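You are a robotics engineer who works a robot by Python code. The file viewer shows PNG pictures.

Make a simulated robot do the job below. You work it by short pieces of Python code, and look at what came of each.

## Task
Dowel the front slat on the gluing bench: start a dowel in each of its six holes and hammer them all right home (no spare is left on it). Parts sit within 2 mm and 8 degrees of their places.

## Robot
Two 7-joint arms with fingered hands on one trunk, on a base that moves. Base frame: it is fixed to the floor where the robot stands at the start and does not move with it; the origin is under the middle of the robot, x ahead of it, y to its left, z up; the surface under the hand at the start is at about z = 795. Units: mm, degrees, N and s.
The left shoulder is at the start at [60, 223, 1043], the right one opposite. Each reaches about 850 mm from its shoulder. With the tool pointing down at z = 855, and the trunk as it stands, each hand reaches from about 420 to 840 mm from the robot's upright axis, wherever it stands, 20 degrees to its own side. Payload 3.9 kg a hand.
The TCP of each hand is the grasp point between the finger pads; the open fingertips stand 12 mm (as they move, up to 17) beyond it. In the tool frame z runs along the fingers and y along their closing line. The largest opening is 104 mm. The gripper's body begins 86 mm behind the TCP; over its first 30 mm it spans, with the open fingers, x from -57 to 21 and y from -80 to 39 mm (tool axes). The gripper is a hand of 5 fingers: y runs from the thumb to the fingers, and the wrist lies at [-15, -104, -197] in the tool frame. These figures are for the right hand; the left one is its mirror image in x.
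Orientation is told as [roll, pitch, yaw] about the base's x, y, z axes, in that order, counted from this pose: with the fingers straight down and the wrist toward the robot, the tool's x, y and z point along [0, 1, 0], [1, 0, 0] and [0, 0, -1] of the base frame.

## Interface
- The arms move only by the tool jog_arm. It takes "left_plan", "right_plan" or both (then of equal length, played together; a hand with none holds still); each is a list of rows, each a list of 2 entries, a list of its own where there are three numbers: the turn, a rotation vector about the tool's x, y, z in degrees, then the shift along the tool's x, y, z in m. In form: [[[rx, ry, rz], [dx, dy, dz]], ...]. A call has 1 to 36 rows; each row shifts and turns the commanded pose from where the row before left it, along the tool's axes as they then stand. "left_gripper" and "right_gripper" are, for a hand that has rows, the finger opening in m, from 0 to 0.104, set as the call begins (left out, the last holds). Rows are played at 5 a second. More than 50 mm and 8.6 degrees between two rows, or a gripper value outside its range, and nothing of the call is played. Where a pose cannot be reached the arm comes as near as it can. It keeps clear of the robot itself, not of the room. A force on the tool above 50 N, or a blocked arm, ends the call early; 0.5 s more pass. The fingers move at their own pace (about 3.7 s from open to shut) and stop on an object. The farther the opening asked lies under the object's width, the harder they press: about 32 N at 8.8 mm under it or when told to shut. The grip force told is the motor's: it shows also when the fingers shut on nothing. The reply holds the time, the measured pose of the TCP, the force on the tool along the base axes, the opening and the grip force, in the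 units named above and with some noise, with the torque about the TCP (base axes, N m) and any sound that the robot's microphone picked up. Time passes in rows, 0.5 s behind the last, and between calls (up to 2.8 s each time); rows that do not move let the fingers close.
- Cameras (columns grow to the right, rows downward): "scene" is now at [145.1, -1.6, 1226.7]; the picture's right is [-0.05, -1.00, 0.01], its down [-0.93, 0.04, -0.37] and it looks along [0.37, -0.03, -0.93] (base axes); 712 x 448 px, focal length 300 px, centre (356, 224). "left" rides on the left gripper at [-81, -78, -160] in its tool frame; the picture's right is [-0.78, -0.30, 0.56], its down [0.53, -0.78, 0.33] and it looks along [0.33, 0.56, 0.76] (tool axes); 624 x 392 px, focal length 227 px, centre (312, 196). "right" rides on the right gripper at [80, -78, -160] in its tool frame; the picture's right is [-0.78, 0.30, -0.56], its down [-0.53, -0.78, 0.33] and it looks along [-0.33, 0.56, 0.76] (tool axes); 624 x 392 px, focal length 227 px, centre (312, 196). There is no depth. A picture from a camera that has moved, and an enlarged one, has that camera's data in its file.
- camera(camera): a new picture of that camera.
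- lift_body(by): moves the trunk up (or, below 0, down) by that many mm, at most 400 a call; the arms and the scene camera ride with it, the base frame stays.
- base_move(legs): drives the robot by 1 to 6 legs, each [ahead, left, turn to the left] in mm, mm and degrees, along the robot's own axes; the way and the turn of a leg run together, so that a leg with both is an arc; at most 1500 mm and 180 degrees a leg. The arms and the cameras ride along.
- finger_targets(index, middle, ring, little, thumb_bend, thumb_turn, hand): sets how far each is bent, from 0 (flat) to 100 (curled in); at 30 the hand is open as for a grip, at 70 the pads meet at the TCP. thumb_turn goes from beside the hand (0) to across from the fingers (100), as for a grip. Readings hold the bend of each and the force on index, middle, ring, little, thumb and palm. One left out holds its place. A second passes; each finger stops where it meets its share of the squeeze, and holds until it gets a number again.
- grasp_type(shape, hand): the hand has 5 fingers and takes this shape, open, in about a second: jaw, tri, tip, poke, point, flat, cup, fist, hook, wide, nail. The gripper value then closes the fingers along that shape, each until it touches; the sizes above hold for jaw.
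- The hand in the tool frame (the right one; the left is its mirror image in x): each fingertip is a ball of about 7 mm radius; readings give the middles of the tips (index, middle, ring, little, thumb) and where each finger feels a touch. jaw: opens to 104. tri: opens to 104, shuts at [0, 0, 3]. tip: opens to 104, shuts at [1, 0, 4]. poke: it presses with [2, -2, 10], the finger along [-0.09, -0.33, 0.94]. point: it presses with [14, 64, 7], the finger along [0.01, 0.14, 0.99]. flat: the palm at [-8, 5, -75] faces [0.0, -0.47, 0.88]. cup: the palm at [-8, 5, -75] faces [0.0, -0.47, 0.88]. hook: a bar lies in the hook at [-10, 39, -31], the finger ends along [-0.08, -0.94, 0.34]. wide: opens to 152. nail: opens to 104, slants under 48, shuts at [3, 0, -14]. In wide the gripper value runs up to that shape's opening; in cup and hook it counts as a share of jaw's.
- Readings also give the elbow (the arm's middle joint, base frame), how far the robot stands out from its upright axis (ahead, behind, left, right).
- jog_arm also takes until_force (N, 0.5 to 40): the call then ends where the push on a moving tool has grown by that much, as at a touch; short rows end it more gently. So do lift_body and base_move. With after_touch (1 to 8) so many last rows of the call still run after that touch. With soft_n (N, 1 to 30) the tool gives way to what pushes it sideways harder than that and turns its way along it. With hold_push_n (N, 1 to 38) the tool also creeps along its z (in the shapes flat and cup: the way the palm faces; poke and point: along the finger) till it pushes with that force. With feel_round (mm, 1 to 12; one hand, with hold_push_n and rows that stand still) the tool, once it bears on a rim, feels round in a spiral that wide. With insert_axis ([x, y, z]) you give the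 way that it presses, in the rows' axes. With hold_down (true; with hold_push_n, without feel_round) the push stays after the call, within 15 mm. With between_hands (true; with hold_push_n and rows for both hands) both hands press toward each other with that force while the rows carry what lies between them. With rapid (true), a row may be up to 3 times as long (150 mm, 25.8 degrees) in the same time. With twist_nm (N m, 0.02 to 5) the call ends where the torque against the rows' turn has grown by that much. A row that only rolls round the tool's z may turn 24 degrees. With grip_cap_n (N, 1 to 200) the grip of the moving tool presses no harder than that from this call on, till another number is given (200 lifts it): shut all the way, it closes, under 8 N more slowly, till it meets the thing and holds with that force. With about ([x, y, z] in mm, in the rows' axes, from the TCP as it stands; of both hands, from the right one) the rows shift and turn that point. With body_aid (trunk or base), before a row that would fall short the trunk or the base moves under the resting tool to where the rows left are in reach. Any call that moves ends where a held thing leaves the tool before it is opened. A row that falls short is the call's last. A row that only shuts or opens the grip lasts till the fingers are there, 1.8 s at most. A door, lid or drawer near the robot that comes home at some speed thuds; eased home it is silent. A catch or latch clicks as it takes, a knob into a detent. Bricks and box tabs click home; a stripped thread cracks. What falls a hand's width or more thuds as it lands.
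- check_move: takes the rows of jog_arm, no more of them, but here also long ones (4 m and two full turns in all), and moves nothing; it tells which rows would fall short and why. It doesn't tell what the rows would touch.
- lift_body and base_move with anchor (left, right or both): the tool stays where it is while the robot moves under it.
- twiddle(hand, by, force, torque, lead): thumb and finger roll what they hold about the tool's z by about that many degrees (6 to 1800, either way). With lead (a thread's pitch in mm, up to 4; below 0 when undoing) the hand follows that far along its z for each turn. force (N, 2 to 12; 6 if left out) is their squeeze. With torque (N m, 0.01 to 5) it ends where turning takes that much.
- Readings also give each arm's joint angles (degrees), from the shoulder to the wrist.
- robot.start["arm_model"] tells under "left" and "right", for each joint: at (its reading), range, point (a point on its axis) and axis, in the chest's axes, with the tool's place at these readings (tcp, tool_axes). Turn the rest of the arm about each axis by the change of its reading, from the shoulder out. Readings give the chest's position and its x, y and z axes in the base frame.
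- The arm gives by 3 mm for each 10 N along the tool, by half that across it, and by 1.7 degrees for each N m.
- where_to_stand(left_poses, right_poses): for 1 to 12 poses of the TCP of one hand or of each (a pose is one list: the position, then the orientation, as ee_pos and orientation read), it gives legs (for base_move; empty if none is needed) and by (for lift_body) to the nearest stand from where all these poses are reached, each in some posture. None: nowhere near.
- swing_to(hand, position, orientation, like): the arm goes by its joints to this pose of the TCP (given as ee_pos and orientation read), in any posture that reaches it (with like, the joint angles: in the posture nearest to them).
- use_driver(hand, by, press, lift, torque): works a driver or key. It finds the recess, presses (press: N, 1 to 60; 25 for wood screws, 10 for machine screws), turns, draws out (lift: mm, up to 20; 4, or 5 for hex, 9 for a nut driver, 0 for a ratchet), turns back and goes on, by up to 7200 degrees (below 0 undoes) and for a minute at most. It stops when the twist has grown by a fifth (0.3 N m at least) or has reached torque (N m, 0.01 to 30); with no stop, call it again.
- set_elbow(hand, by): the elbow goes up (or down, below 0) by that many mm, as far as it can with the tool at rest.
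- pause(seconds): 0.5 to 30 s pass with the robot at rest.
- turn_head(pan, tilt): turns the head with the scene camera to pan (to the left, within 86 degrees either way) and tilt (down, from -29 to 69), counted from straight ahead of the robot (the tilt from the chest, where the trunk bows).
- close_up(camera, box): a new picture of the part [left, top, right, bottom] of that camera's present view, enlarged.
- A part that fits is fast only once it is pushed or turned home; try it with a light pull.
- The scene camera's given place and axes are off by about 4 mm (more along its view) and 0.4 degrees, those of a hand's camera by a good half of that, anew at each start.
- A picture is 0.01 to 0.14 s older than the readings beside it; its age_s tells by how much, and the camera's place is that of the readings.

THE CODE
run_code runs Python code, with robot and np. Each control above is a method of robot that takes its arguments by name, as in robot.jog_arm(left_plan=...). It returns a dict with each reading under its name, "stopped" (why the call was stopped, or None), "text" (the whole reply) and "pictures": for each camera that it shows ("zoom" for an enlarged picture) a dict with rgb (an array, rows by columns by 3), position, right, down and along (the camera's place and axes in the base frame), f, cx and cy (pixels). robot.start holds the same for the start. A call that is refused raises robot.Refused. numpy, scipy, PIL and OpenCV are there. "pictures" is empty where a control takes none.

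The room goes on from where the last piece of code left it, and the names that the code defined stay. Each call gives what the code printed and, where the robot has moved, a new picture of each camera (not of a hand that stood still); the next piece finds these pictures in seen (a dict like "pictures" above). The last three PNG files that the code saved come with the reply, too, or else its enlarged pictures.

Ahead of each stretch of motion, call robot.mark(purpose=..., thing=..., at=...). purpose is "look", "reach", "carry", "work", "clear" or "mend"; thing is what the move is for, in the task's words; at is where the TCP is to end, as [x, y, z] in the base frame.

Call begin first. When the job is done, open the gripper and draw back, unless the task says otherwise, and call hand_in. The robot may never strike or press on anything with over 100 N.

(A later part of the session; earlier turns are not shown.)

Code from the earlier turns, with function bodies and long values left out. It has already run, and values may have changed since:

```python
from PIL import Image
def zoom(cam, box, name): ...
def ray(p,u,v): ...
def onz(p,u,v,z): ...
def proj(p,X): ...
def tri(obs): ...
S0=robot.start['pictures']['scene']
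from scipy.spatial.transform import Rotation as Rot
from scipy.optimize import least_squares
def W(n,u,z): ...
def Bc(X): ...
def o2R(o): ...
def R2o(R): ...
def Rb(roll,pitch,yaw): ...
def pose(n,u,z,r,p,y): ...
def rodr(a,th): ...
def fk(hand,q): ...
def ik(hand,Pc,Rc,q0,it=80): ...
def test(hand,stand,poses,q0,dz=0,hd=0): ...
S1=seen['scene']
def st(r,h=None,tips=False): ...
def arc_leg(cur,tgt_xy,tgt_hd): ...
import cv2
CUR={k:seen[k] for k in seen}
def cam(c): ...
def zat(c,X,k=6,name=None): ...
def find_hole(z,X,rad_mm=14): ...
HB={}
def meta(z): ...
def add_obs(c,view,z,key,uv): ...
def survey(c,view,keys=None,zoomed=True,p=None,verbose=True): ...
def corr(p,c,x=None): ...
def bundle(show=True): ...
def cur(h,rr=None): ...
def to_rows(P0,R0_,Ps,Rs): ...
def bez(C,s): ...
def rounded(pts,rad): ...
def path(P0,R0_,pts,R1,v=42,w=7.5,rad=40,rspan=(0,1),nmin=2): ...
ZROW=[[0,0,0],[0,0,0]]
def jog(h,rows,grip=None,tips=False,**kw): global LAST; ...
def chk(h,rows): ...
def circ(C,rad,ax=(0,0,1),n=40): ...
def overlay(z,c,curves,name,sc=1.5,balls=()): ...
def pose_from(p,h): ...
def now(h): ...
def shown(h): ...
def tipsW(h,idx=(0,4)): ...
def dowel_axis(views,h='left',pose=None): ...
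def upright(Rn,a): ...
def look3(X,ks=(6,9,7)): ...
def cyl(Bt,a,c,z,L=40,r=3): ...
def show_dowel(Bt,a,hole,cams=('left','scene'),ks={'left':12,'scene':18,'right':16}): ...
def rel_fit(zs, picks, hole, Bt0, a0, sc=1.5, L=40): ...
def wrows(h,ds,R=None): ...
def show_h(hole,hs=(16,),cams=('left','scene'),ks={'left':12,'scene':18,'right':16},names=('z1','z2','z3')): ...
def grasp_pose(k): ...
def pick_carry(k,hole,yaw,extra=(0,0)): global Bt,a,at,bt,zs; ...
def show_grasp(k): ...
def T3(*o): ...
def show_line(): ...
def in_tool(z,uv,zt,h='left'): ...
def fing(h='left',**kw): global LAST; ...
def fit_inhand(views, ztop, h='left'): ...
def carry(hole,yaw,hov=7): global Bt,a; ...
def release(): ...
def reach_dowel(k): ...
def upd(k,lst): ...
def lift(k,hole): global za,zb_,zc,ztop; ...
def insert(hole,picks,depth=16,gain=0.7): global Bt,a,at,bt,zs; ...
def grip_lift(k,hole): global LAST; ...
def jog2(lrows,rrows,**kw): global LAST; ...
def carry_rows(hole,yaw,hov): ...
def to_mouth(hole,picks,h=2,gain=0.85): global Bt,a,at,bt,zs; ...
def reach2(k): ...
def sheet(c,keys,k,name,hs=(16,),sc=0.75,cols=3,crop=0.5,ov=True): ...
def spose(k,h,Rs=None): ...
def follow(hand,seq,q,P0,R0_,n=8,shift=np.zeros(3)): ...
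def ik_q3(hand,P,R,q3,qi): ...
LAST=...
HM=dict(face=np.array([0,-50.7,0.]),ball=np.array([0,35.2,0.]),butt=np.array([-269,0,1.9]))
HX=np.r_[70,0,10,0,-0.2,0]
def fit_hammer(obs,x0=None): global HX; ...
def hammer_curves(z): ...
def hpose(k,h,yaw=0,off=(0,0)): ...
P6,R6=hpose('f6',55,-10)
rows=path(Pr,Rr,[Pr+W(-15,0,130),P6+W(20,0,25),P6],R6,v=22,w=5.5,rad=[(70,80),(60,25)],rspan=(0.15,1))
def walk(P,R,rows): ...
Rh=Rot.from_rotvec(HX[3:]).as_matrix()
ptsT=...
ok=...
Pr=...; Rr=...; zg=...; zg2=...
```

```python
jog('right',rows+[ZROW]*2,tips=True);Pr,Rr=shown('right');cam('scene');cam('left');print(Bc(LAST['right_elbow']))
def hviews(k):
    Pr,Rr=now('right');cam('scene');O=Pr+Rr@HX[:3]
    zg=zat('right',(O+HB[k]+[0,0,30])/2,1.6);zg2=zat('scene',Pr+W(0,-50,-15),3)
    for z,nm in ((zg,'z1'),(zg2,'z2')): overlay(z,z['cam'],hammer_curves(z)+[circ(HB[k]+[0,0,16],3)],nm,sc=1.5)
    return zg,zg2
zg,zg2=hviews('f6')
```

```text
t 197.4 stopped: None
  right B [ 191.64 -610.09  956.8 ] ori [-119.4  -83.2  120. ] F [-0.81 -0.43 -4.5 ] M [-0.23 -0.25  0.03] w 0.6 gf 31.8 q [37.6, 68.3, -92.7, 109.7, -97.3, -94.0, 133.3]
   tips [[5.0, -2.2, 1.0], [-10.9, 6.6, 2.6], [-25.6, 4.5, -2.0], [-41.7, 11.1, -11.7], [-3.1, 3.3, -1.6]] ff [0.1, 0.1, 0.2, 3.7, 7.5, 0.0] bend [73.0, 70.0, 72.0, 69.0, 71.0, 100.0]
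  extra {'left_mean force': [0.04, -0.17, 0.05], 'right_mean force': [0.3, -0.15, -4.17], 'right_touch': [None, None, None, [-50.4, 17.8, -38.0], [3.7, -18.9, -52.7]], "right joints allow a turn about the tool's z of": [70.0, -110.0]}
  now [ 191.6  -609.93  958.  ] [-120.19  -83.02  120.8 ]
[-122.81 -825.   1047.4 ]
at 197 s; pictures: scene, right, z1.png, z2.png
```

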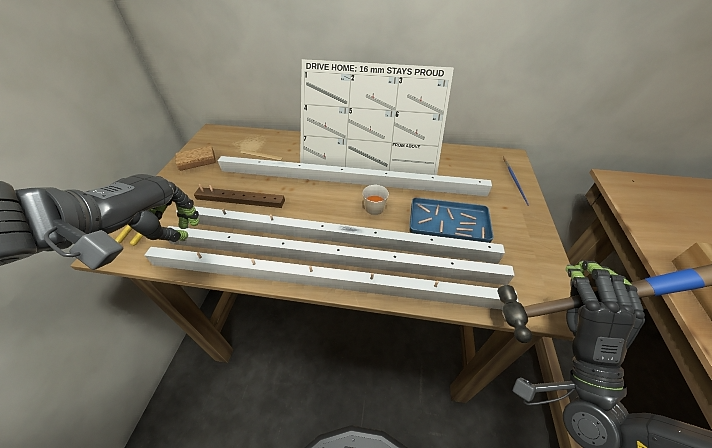

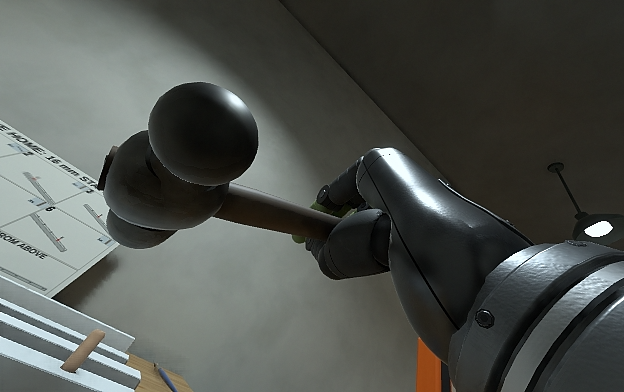

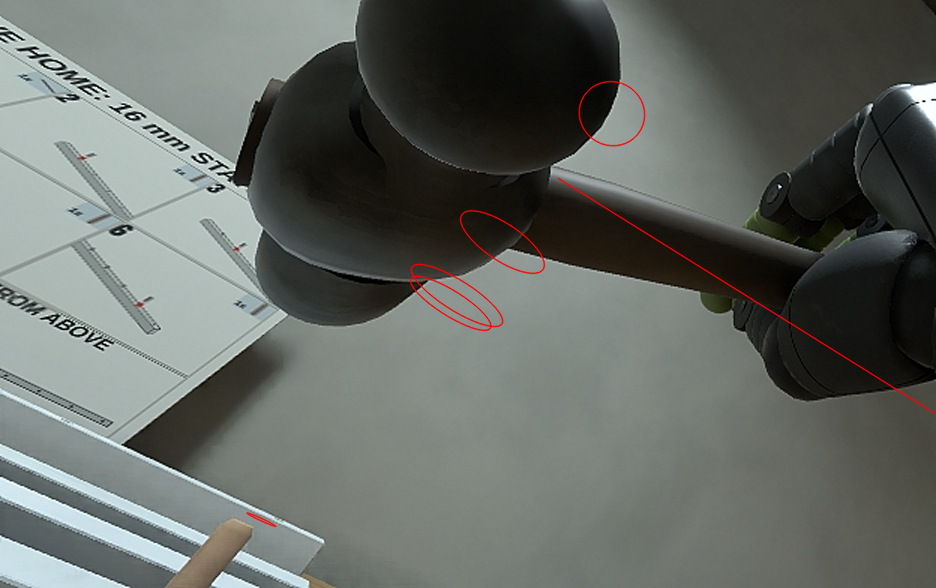

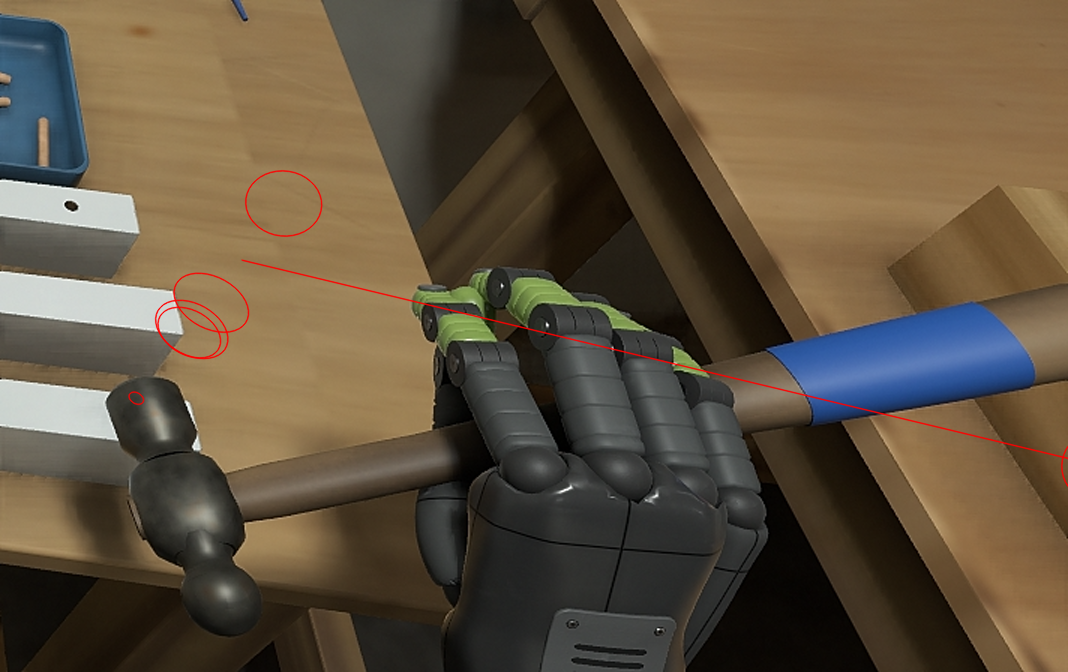

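```python
def fit_hammer(obs,x0=None,lines=(),ballr=None):
    global HX
    P,R=now('right')
    def res(x):
        Rh=Rot.from_rotvec(x[3:]).as_matrix();e=[];Wp=lambda p:P+R@(x[:3]+Rh@p)
        for z,k,uv in obs:
            q=corr(z,z['cam']);X=Wp(HM[k]);s=z['f']/((X-q['position'])@q['along'])
            e+=list((proj(q,X)-uv)/s/(0.5 if z['cam']=='right' else 1.3))
        for z,uv in lines:
            o,d=ray(corr(z,z['cam']),*uv);A,B_=Wp(np.zeros(3)),Wp(HM['butt']);n=np.cross(d,B_-A);e.append((A-o)@n/np.linalg.norm(n)/(0.6 if z['cam']=='right' else 1.5))
        return np.array(e)
    s=least_squares(res,HX if x0 is None else x0);HX=s.x
    Rh=Rot.from_rotvec(HX[3:]).as_matrix()
    print('head',HX[:3],'handle dir',Rh[:,0],'face dir',-Rh[:,1],'face',HX[:3]+Rh@HM['face'],'res',np.round(s.fun,1))
    print('axis at x=5,-45',[HX[:3]+Rh[:,0]*(xx-HX[0])/Rh[0,0] for xx in (5,-45)])
    print('face world',Bc(P+R@(HX[:3]+Rh@HM['face'])),'face dir world',Bc(-R@Rh[:,1]),'handle world',Bc(R@Rh[:,0]))
FR=dict(cam('right'));FR['cam']='right'
fit_hammer([(FR,'ball',(204,135)),(zg2,'ball',np.array([221,598])/1.5),(zg2,'face',np.array([139,393])/1.5)],x0=np.r_[70,-30,-75,-1.5,0,0],lines=[(FR,(235,205)),(FR,(325,225)),(zg2,np.array([790,385])/1.5),(zg2,np.array([1005,343])/1.5)])
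```

```text
head [ 92.43 -46.13 -66.86] handle dir [ 0.92 -0.37 -0.14] face dir [ 0.1  -0.14  0.99] face [ 97.34 -53.36 -16.92] res [ 0.9  0.7 -2.5 -0.4 -0.4  0.9 -0.6  0.   0.2  0. ]
axis at x=5,-45 [array([  5.  , -10.44, -53.1 ]), array([-45.  ,   9.97, -45.22])]
face world [ 177.3  -518.93  893.79] face dir world [ 0.99  0.1  -0.09] handle world [-0.13  0.87 -0.48]
at 197 s; pictures: none, as the robot has not moved
```

```python
robot.mark(purpose='mend',thing='hammer that rolled into the palm',at=now('right')[0].tolist())
fing('right',index=100,middle=100,ring=100,little=100,thumb_bend=72)
def hview2():
    global zg,zg2
    Pr,Rr=now('right');cam('scene');zg=dict(CUR['right']);zg['cam']='right'
    zg2=zat('scene',Pr+Rr@[-20,0,-50],2.6)
    for z,nm in ((zg,'z1'),(zg2,'z2')): overlay(z,z['cam'],hammer_curves(z),nm,sc=1.5)
hview2()
```

```text
t 198.4 stopped: None
  right B [ 192.38 -610.38  957.1 ] ori [-119.1  -83.   119.7] F [ 0.39  0.17 -3.7 ] M [-0.23 -0.19  0.03] w 0.2 gf 6.0 q [37.7, 68.2, -92.6, 109.6, -97.2, -93.8, 133.3]
   tips [[5.8, -1.6, -1.3], [-10.6, -0.9, 0.3], [-23.4, -22.8, -28.9], [-36.5, -1.5, -18.0], [-2.6, -5.8, 0.6]] ff [0.1, 0.0, 0.0, 4.1, 7.9, 0.0] bend [74.0, 73.0, 85.0, 75.0, 68.0, 100.0]
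  extra {'left_mean force': [-0.04, 0.19, -0.13], 'right_mean force': [-0.15, 0.05, -4.33], 'right_touch': [None, None, None, [-47.5, 10.3, -40.2], [4.2, -20.9, -48.7]]}
at 198 s; pictures: scene, z1.png, z2.png
```

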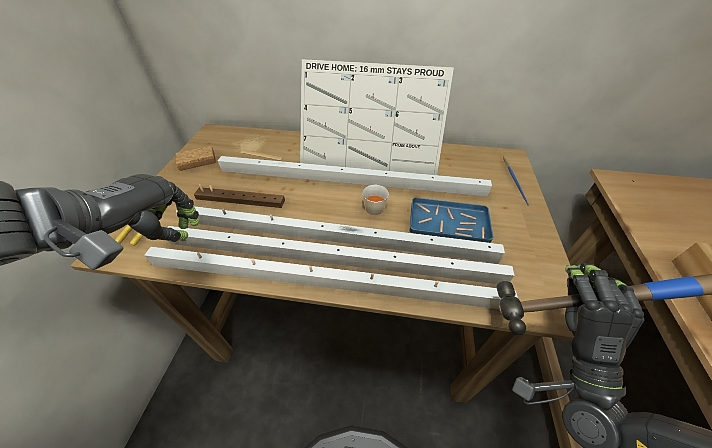

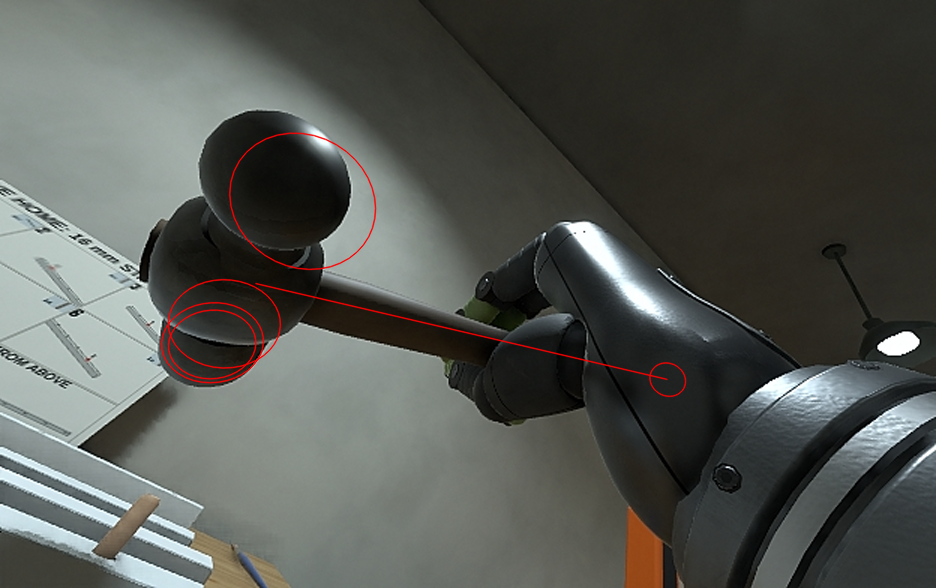

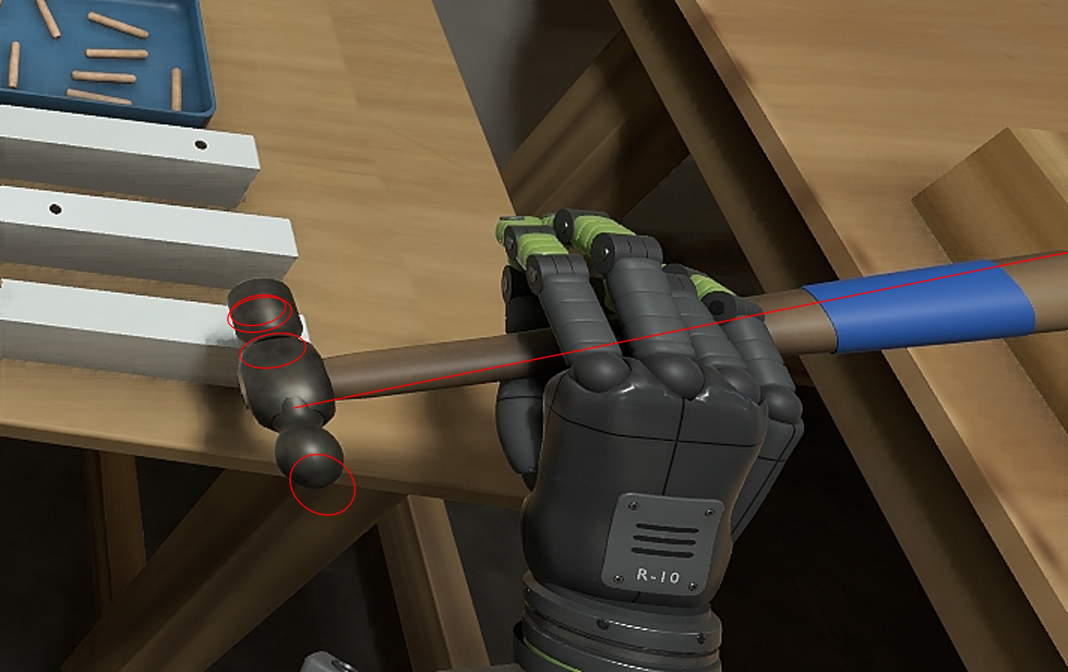

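```python
LAST=robot.pause(seconds=1.5);st(LAST,'right',True);hview2()
```

```text
t 199.9 stopped: None
  right B [ 192.38 -610.38  957.1 ] ori [-119.   -83.   119.6] F [ 0.43 -0.81 -3.7 ] M [-0.27 -0.2   0.  ] w 0.2 gf 5.5 q [37.7, 68.2, -92.6, 109.6, -97.2, -93.8, 133.3]
   tips [[6.1, -1.9, -1.6], [-10.1, -12.8, -10.0], [-22.8, -24.4, -30.9], [-36.3, -1.8, -18.1], [4.0, -11.4, 4.0]] ff [0.0, 0.1, 0.2, 3.5, 7.4, 0.0] bend [74.0, 78.0, 86.0, 75.0, 70.0, 100.0]
  extra {'left_mean force': [-0.06, 0.0, 0.17], 'right_mean force': [-0.06, 0.17, -4.26], 'right_touch': [None, None, None, [-46.8, 10.6, -40.5], [6.2, -21.6, -49.2]]}
at 200 s; pictures: scene, z1.png, z2.png
```

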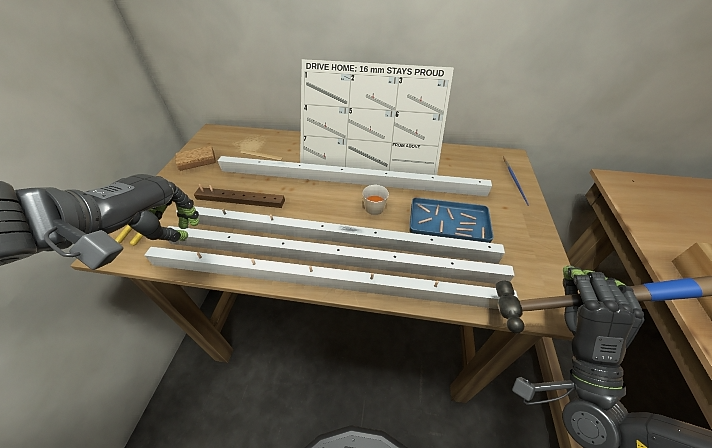

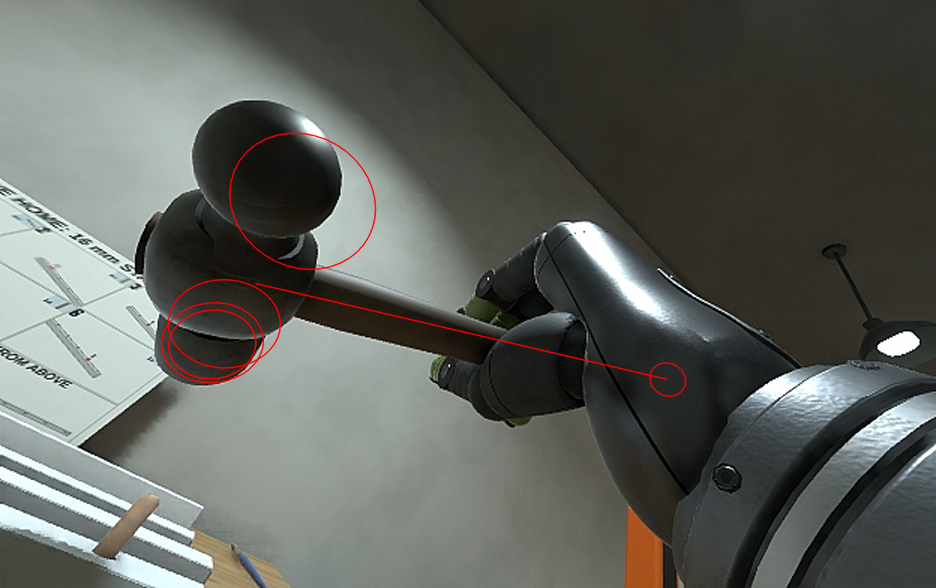

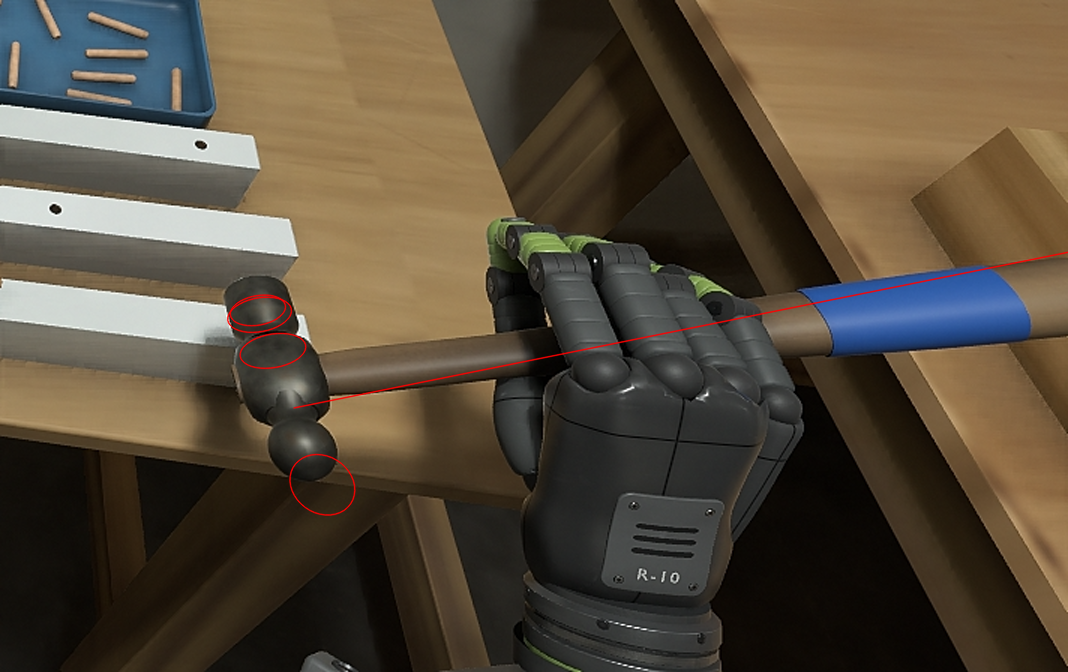

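```python
fit_hammer([(zg,'ball',np.array([269,169])/1.5),(zg2,'ball',np.array([302,447])/1.5),(zg2,'face',np.array([255,291])/1.5)],lines=[(zg,np.array([330,298])/1.5),(zg,np.array([485,343])/1.5),(zg2,np.array([818,322])/1.5),(zg2,np.array([1012,303])/1.5)])
q=corr(CUR['scene'],'scene')
print('corner',Bc(onz(q,599,342,795)),Bc(onz(corr(S0,'scene'),701,166,795)),'right edge back',Bc(onz(q,527,150,795)))
print('other bench corner',Bc(tri([(q,592,169),(corr(S1,'scene'),73,81)])[0]),tri([(q,592,169),(corr(S1,'scene'),73,81)])[1])
zo=tri([(q,592,169),(corr(S1,'scene'),73,81)])[0][2]
print('edge',Bc(onz(q,711,368,zo)),Bc(onz(q,640,250,zo)),'holder',Bc(onz(q,675,260,zo)))
zat('scene',(570,360),3,'z1');print(LAST['trunk travel left (down, up)'])
```

```text
head [ 99.58 -41.51 -56.38] handle dir [ 0.95 -0.29 -0.06] face dir [-0.02 -0.27  0.96] face [ 98.69 -55.02  -7.52] res [ 1.1  1.2 -2.6 -0.  -1.7  1.1 -0.6 -0.4  0.5  0.3]
axis at x=5,-45 [array([  5.  , -12.29, -50.04]), array([-45.  ,   3.15, -46.69])]
face world [ 187.4  -517.85  891.15] face dir world [ 0.98 -0.03 -0.21] handle world [-0.05  0.92 -0.4 ]
corner [ 150.73 -724.13  795.  ] [ 149.17 -721.29  795.  ] right edge back [ 803.86 -733.58  795.  ]
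other bench corner [ 715.3  -903.8   801.86] [0.03, 0.03]
edge [ 127.87 -899.67  801.86] [ 396.75 -900.54  801.86] holder [ 377.35 -966.95  801.86]
[-279.0, 113.0]
at 200 s; pictures: z1.png
```

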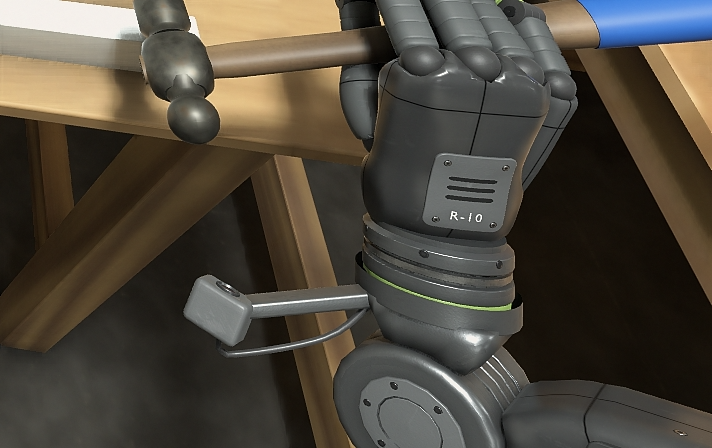

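```python
Pr,Rr=now('right');Rc=Rr@Rot.from_rotvec([0,0,np.radians(9)]).as_matrix()
Rh=Rot.from_rotvec(HX[3:]).as_matrix();ft=HX[:3]+Rh@HM['face']
Pc=W(205,-665,0)-Rc@HX[:3];Pc[2]=795+14+12-(Rc@ft)[2]
print(Bc(Pc),'cam',Bc(Pc+Rc@[80,-78,-160]),'wrist',Bc(Pc+Rc@[-15,-104,-197]),'butt',Bc(Pc+Rc@(HX[:3]+Rh@HM['butt'])),'body',Bc(Pc+Rc@[28,-80,-86]))
rows=path(Pr,Rr,[np.r_[Pc[:2],950],Pc],Rc,v=16,w=1.5,rad=[(50,40)],rspan=(0,.4))
c=robot.check_move(right_plan=rows+wrows('right',[[0,0,-15]],Rc))['text'];print(len(rows),c)
if c.startswith('every'):
    robot.mark(purpose='mend',thing='hammer, rest its head on the bench to regrip',at=(Pc-[0,0,12]).tolist())
    jog('right',rows+[ZROW]*2,tips=True);shown('right');print(Bc(LAST['right_elbow']));hview2()
```

```text
[ 260.55 -765.82  871.25] cam [ 104.02 -684.09  788.14] wrist [  70.21 -778.12  755.18] butt [ 222.26 -924.51  900.33] body [ 178.88 -734.89  787.85]
18 right hand would fall short: row 16, 17, 19 (row 16: joint 7 at its end (1 is at the shoulder); short by 15.0 mm and 0.0 degrees; another posture of the arm reaches the last pose; with body_aid the robot looks for a place from which the rows are in reach)
right fingertips at the last pose, as now bent (base frame): [[518.0, -612.0, 854.0], [517.0, -629.0, 841.0], [503.0, -648.0, 828.0], [520.0, -657.0, 851.0], [525.0, -611.0, 845.0]]
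at 200 s; pictures: scene
```

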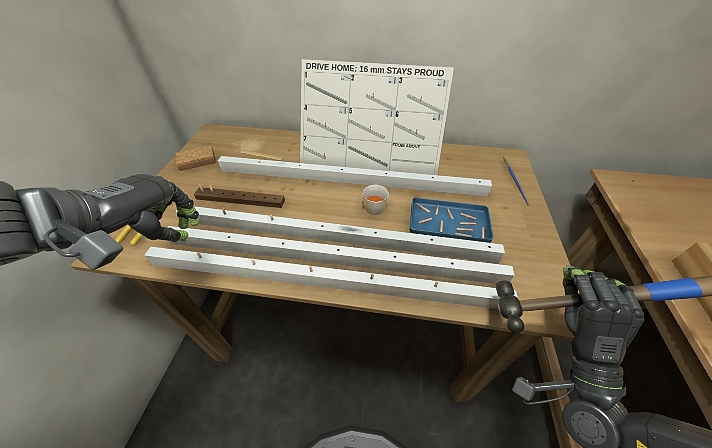

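```python
for roll,yaw in [(7,-10),(5,-10),(3,-10),(3,-15),(0,-10)]:
    Rc=Rot.from_euler('z',yaw,degrees=True).as_matrix()@Rr@Rot.from_rotvec([0,0,np.radians(roll)]).as_matrix()
    Pc=W(207,-662,0)-Rc@HX[:3];Pc[2]=795+14+12-(Rc@ft)[2]
    rows=path(Pr,Rr,[np.r_[Pc[:2],950],Pc],Rc,v=16,w=2,rad=[(50,40)],rspan=(0,.6))
    c=robot.check_move(right_plan=rows+wrows('right',[[0,0,-15]],Rc))['text'];print(roll,yaw,len(rows),c[:130])
    if c.startswith('every'): break
print(Bc(Pc),'cam',Bc(Pc+Rc@[80,-78,-160]),'wrist',Bc(Pc+Rc@[-15,-104,-197]),'butt',Bc(Pc+Rc@(HX[:3]+Rh@HM['butt'])),'body',Bc(Pc+Rc@[28,-80,-86]))
if c.startswith('every'):
    robot.mark(purpose='mend',thing='hammer, rest its head on the bench to regrip',at=(Pc-[0,0,12]).tolist())
    jog('right',rows+[ZROW]*2,tips=True);shown('right');print(Bc(LAST['right_elbow']));hview2()
```

```text
7 -10 17 every row is in reach
right fingertips at the last pose, as now bent (base frame): [[505.0, -621.0, 857.0], [502.0, -638.0, 845.0]
[ 244.2  -769.58  874.75] cam [ 104.   -664.54  788.77] wrist [  54.02 -752.24  759.09] butt [ 178.81 -917.99  909.32] body [ 168.77 -727.68  790.29]
t 203.9 stopped: None
  right B [ 242.09 -768.5   874.6 ] ori [ 165.9  -86.9 -175.3] F [-0.18 -0.47 -4.7 ] M [-0.32 -0.18 -0.01] w 0.2 gf 6.0 q [35.6, 60.4, -90.9, 73.8, -83.6, -100.1, 161.9]
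   tips [[6.1, -1.9, -1.6], [-9.9, -14.3, -9.4], [-22.8, -24.4, -30.9], [-36.3, -1.8, -18.1], [5.4, -10.1, 4.0]] ff [0.1, 0.0, 0.2, 3.7, 7.7, 0.0] bend [74.0, 79.0, 86.0, 75.0, 70.0, 99.0]
  extra {'left_mean force': [-0.25, 0.08, 0.31], 'right_mean force': [-0.07, 0.28, -4.07], 'right_touch': [None, None, None, [-50.2, 14.5, -47.3], [7.3, -21.4, -49.1]], "right joints allow a turn about the tool's z of": [10.0, -130.0]}
  now [ 243.23 -769.25  874.43] [ 164.96  -86.57 -174.24]
[-106.   -801.42 1011.4 ]
at 204 s; pictures: scene, right, z1.png, z2.png
```

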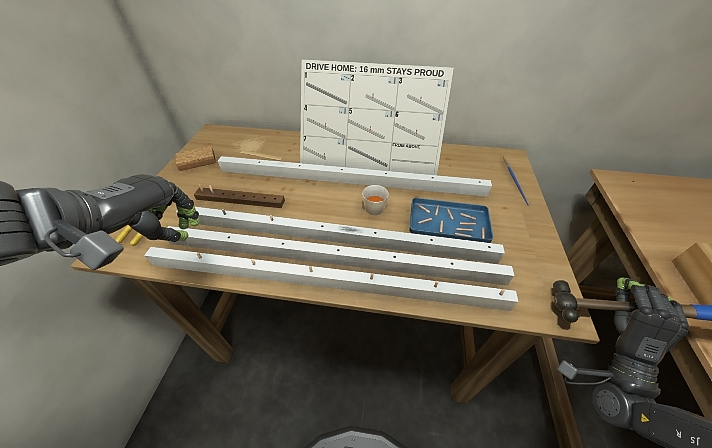

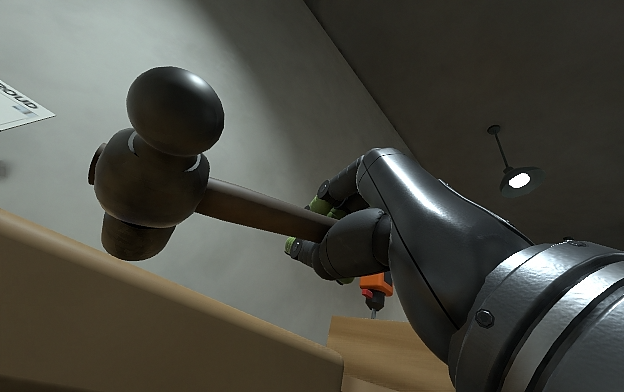

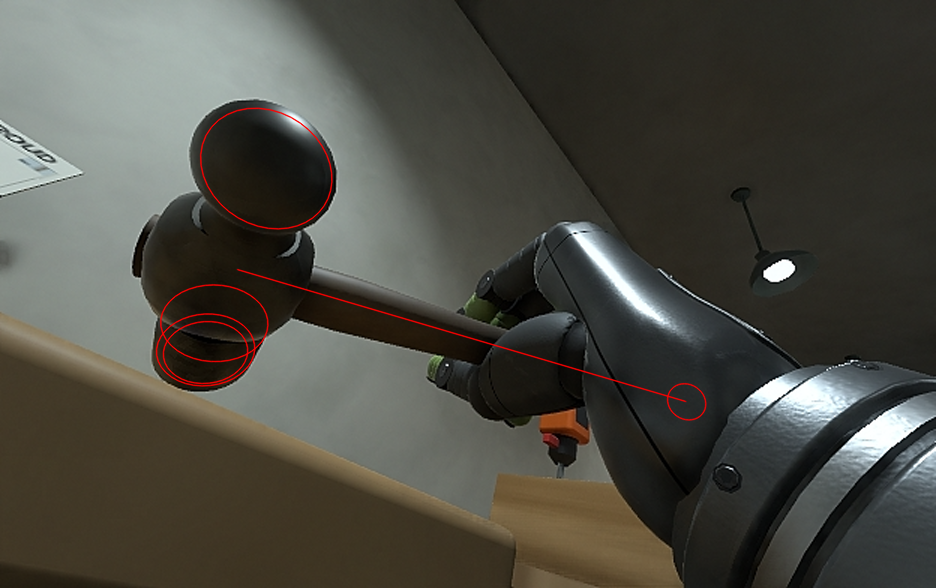

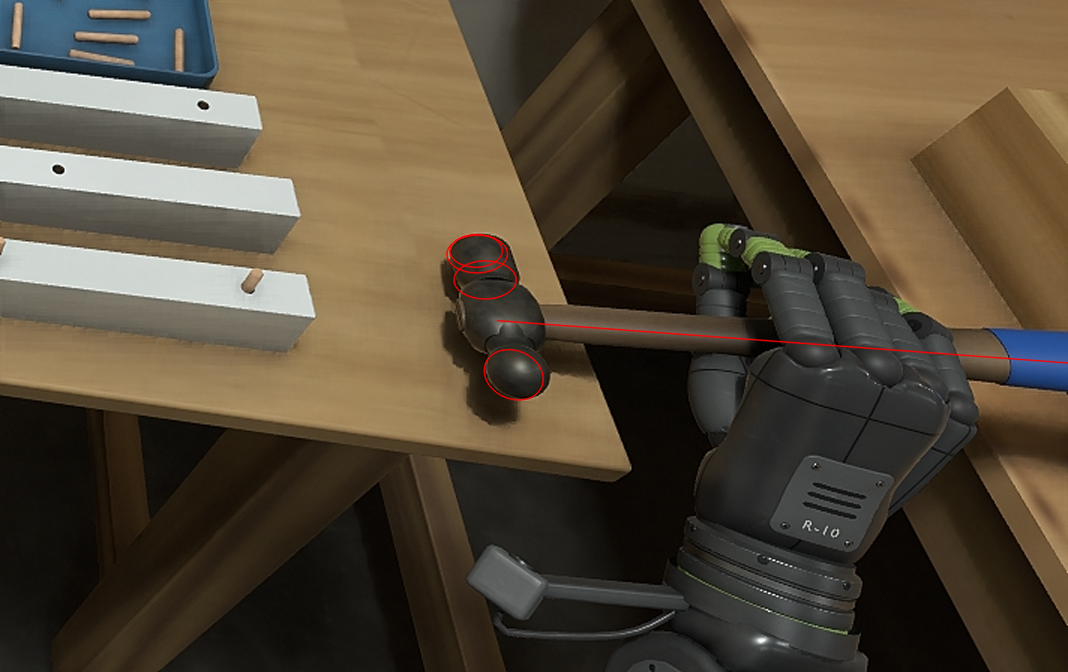

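```python
jog('right',wrows('right',[[0,0,-3]]*3+[[0,0,-2]])+[ZROW]*2,until_force=3,tips=True);shown('right')
LAST=robot.grasp_type(shape='fist',hand='right');st(LAST,'right',True)
hview2()
```

```text
t 205.3 stopped: None
  right B [ 243.62 -769.53  862.1 ] ori [ 166.   -86.5 -174.9] F [ 0.67 -0.48 -4.4 ] M [-0.32 -0.16 -0.01] w 0.2 gf 6.4 q [34.9, 58.5, -90.8, 70.4, -83.9, -100.7, 163.8]
   tips [[6.1, -1.9, -1.6], [-9.9, -14.3, -9.4], [-22.8, -24.4, -30.9], [-36.3, -1.8, -18.1], [5.4, -10.1, 4.0]] ff [0.0, 0.0, 0.0, 3.8, 7.7, 0.1] bend [74.0, 79.0, 86.0, 75.0, 70.0, 99.0]
  extra {'left_mean force': [0.0, -0.47, -0.06], 'right_mean force': [0.13, 0.21, -4.07], 'right_touch': [None, None, None, [-49.5, 12.2, -46.7], [6.7, -21.4, -49.6]], "right joints allow a turn about the tool's z of": [10.0, -130.0]}
  now [ 244.27 -769.25  864.15] [ 165.26  -86.49 -174.06]
t 206.9 stopped: None
  right B [ 243.39 -769.01  862.4 ] ori [ 165.8  -86.5 -174.5] F [-0.48  0.41  0.3 ] M [-0.03 -0.03  0.01] w 0.2 gf 0.0 q [34.9, 58.4, -90.7, 70.4, -83.9, -100.7, 163.7]
   tips [[5.9, -6.4, -56.0], [-9.7, -6.9, -54.9], [-25.5, -10.4, -59.5], [-37.9, -10.5, -62.2], [20.0, 19.7, -17.9]] ff [0.0, 0.0, 0.0, 0.1, 0.0, 0.0] bend [99.0, 98.0, 98.0, 96.0, 88.0, 64.0]
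  extra {'heard': 'thud'}
at 207 s; pictures: scene, right, z1.png, z2.png
```

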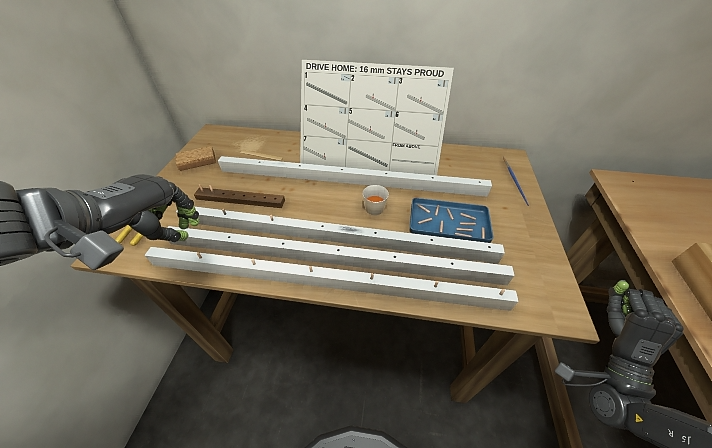

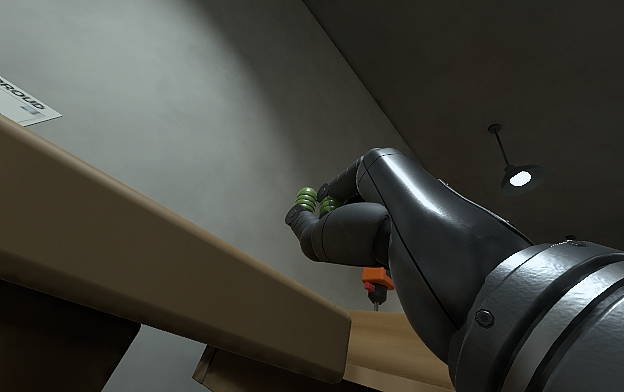

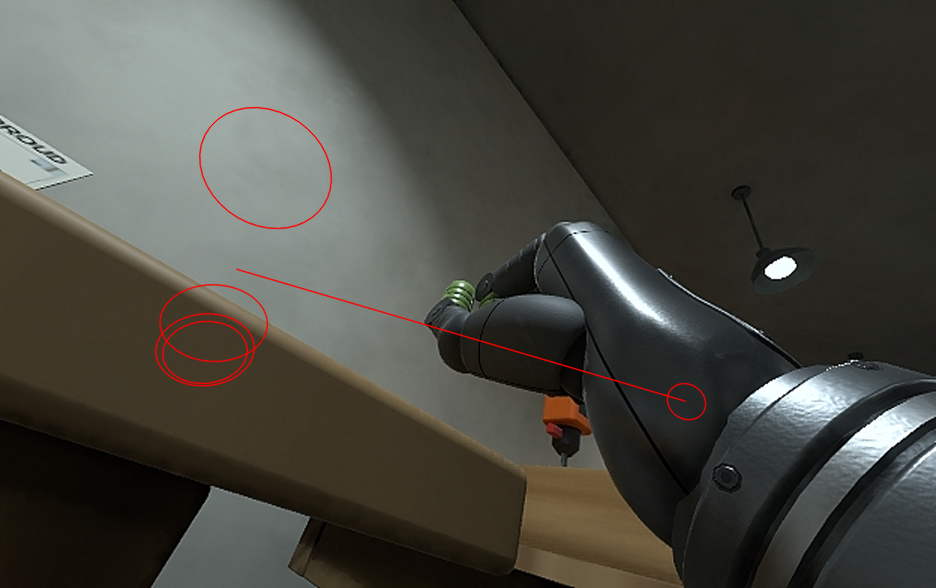

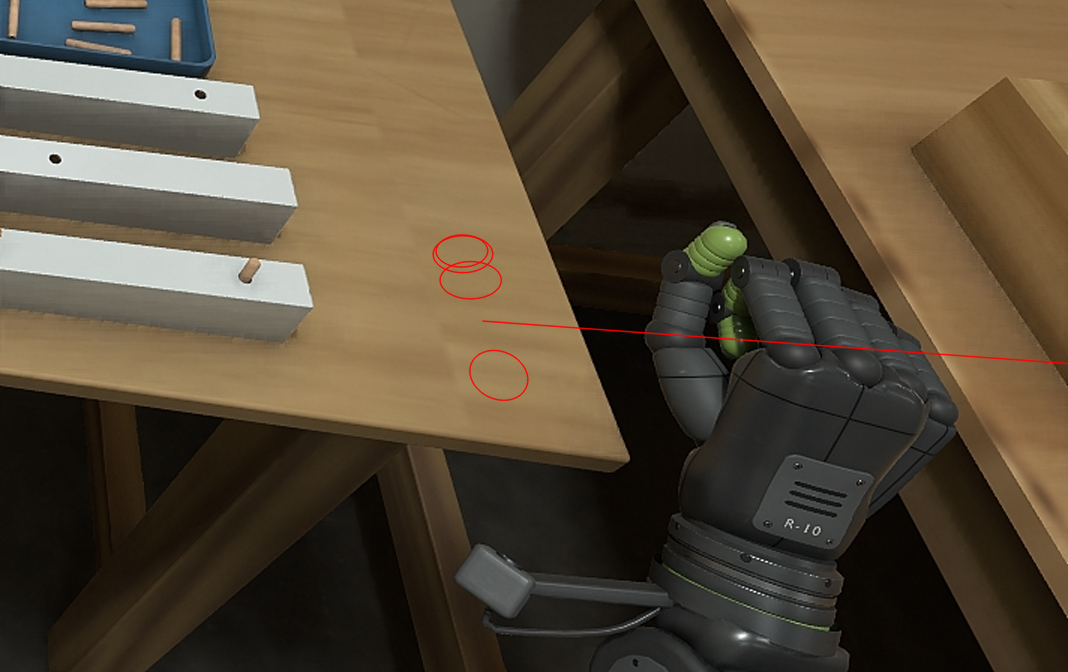

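```python
def bright(z,name,g=0.5,sc=1.4):
    im=(255*(np.asarray(z['rgb'])/255.)**g).astype('uint8');Image.fromarray(cv2.resize(im,None,fx=sc,fy=sc,interpolation=cv2.INTER_CUBIC)).save(name+'.png')
bright(zat('scene',(580,350),2.3),'z1');bright(zat('scene',(350,380),2.3),'z2');bright(cam('left'),'z3')
for z in (10,20,40,60,100):
    for o in ((0,30,-90),(0,0,-90)):
        r=robot.where_to_stand(right_poses=[pose(0,-700,z,*o)]);print(z,o,r['text'] if r else r)
```

```text
10 (0, 30, -90) legs: None
by: None
10 (0, 0, -90) legs: None
by: None
20 (0, 30, -90) legs: None
by: None
20 (0, 0, -90) legs: None
by: None
40 (0, 30, -90) legs: None
by: None
40 (0, 0, -90) legs: None
by: None
60 (0, 30, -90) legs: None
by: None
60 (0, 0, -90) legs: None
by: None
100 (0, 30, -90) legs: None
by: None
100 (0, 0, -90) legs: None
by: None
at 207 s; pictures: scene, z1.png, z2.png, z3.png
```

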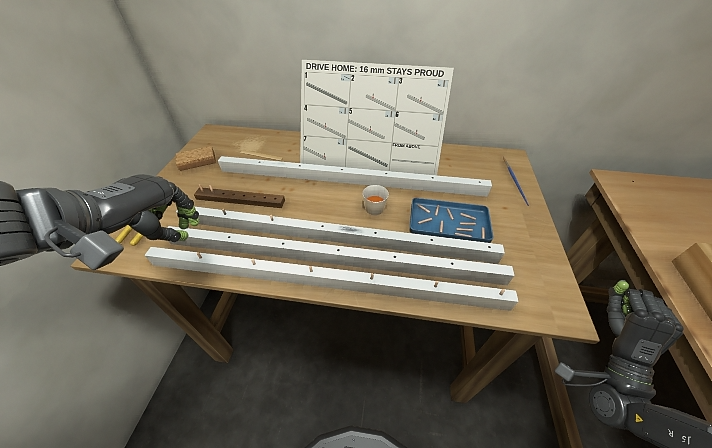

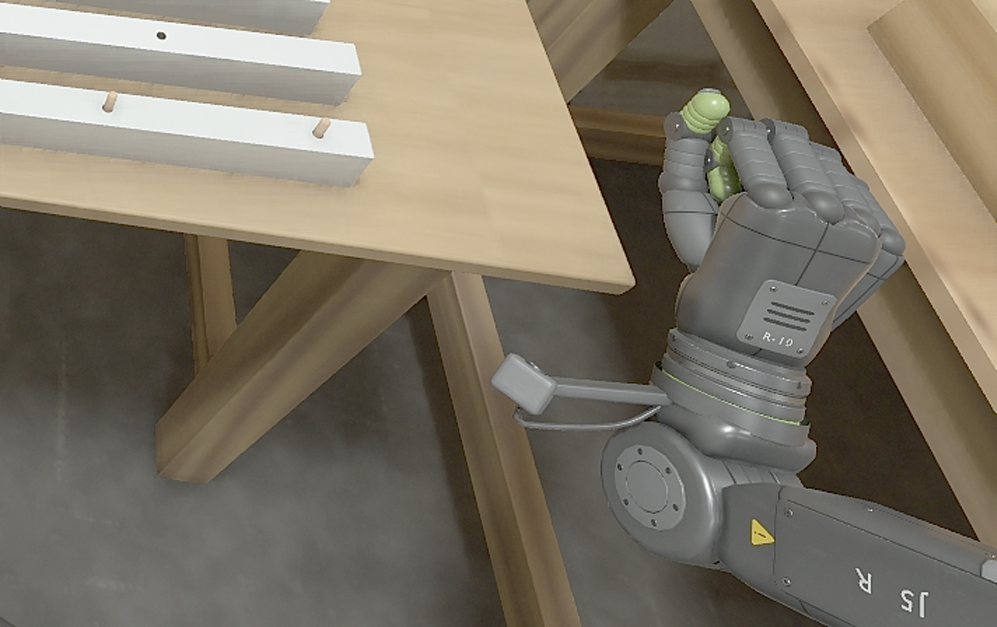

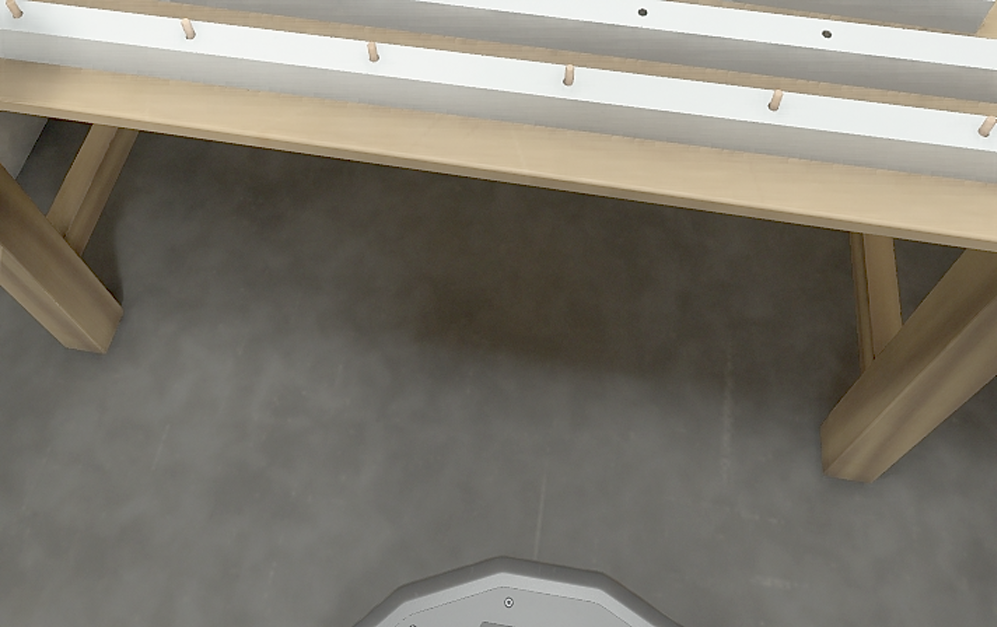

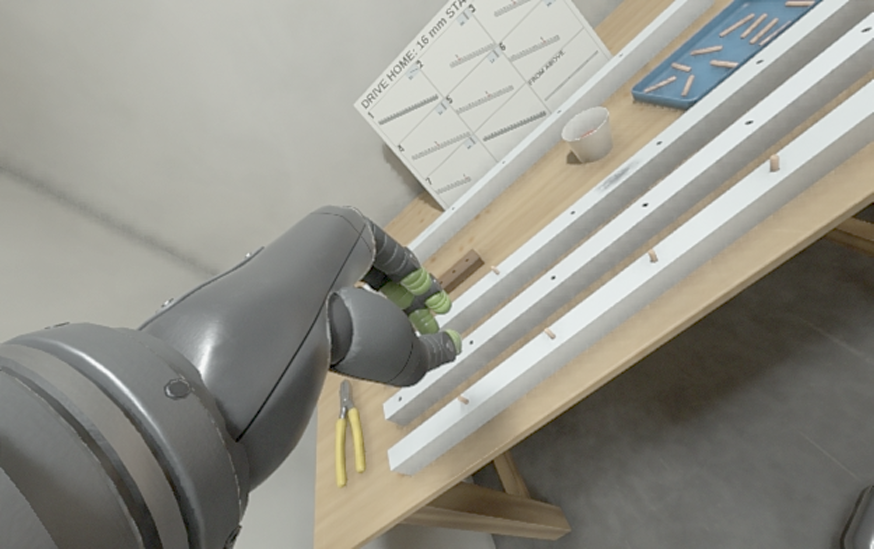

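```python
for z in (20,60,100,150,200,300):
    for o in ((0,28,0),(0,28,90),(0,10,45),(0,28,180)):
        r=robot.where_to_stand(right_poses=[pose(-100,-650,z,*o)]);print(z,o,r['legs'],r['by'])
robot.mark(purpose='look',thing='fallen hammer',at=now('right')[0].tolist())
LAST=robot.turn_head(pan=-55,tilt=58)
bright(cam('scene'),'z1',sc=1.6)
```

```text
20 (0, 28, 0) None None
20 (0, 28, 90) None None
20 (0, 10, 45) None None
20 (0, 28, 180) None None
60 (0, 28, 0) None None
60 (0, 28, 90) None None
60 (0, 10, 45) None None
60 (0, 28, 180) None None
100 (0, 28, 0) None None
100 (0, 28, 90) None None
100 (0, 10, 45) None None
100 (0, 28, 180) None None
150 (0, 28, 0) [] -200.0
150 (0, 28, 90) [] -200.0
150 (0, 10, 45) [[0.0, 0.0, -15.0]] -200.0
150 (0, 28, 180) [] -200.0
200 (0, 28, 0) [] -200.0
200 (0, 28, 90) [] -200.0
200 (0, 10, 45) [] -200.0
200 (0, 28, 180) [] -200.0
300 (0, 28, 0) [] -200.0
300 (0, 28, 90) [] -200.0
300 (0, 10, 45) [] -200.0
300 (0, 28, 180) [] -200.0
at 209 s; pictures: scene, z1.png
```

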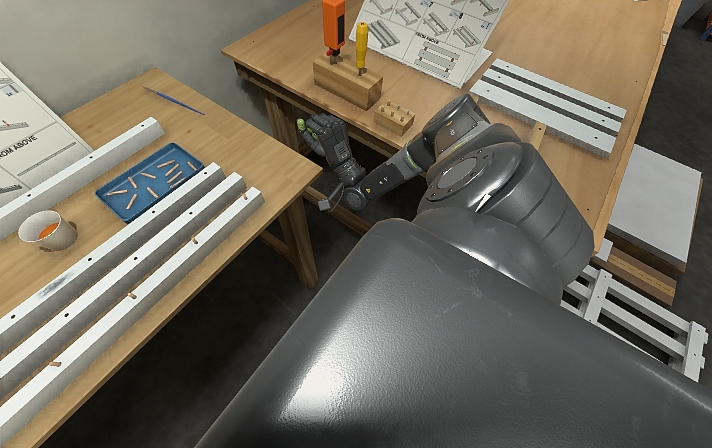

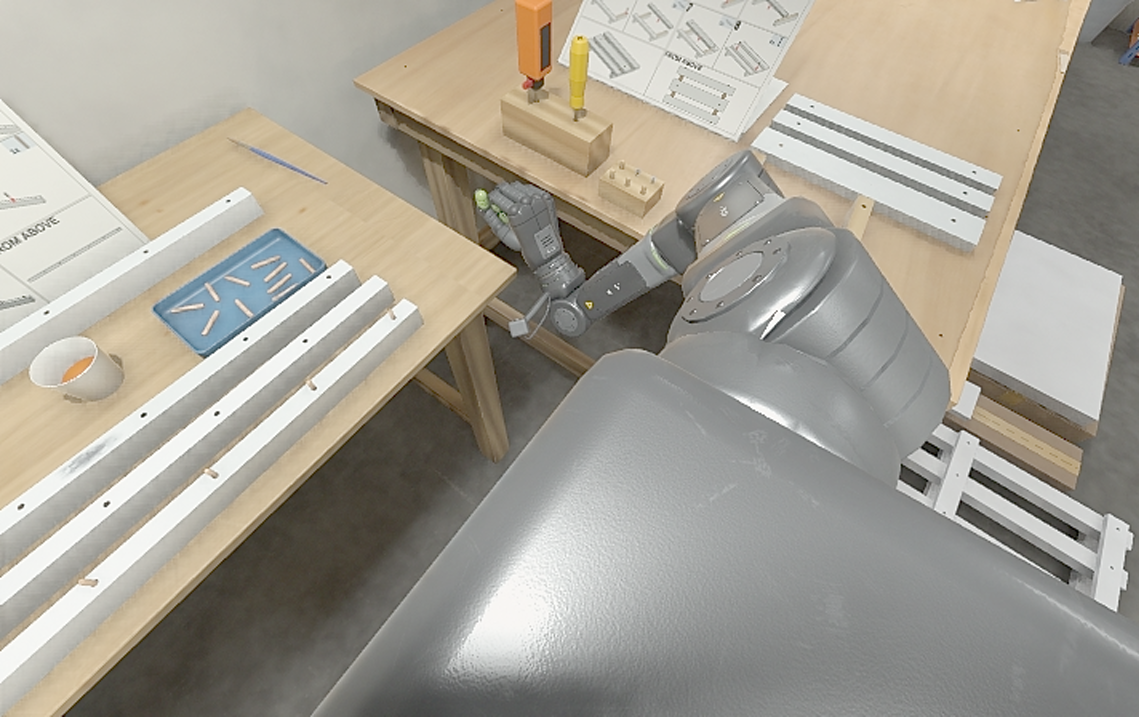

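```python
Pr,Rr=now('right');Pv=W(140,-815,880);Rv=Rb(0,0,0)
rows=path(Pr,Rr,[W(200,-800,910),Pv],Rv,v=30,w=8,rad=40)
c=robot.check_move(right_plan=rows)['text'];print(len(rows),c)
if c.startswith('every'):
    robot.mark(purpose='look',thing='fallen hammer',at=Pv.tolist())
    jog('right',rows);print(Bc(LAST['right_elbow']))
    bright(cam('right'),'z1',sc=1.7);bright(cam('scene'),'z2',sc=1.6)
```

```text
15 every row is in reach
right fingertips at the last pose, as now bent (base frame): [[421.0, -704.0, 937.0], [426.0, -719.0, 936.0], [430.0, -734.0, 942.0], [433.0, -745.0, 946.0], [438.0, -682.0, 898.0]]
t 212.4 stopped: None
  right B [ 139.83 -815.82  879.4 ] ori [ 0.2  0.2 -0.2] F [ 0.41 -0.59  0.3 ] M [-0.02  0.01 -0.02] w 96.1 gf 0.1 q [-10.1, 121.4, -36.1, 110.0, 4.3, -0.6, 111.3]
  extra {"right joints allow a turn about the tool's z of": [190.0, -360.0]}
[-152.72 -814.18 1318.  ]
at 212 s; pictures: scene, right, z1.png, z2.png
```

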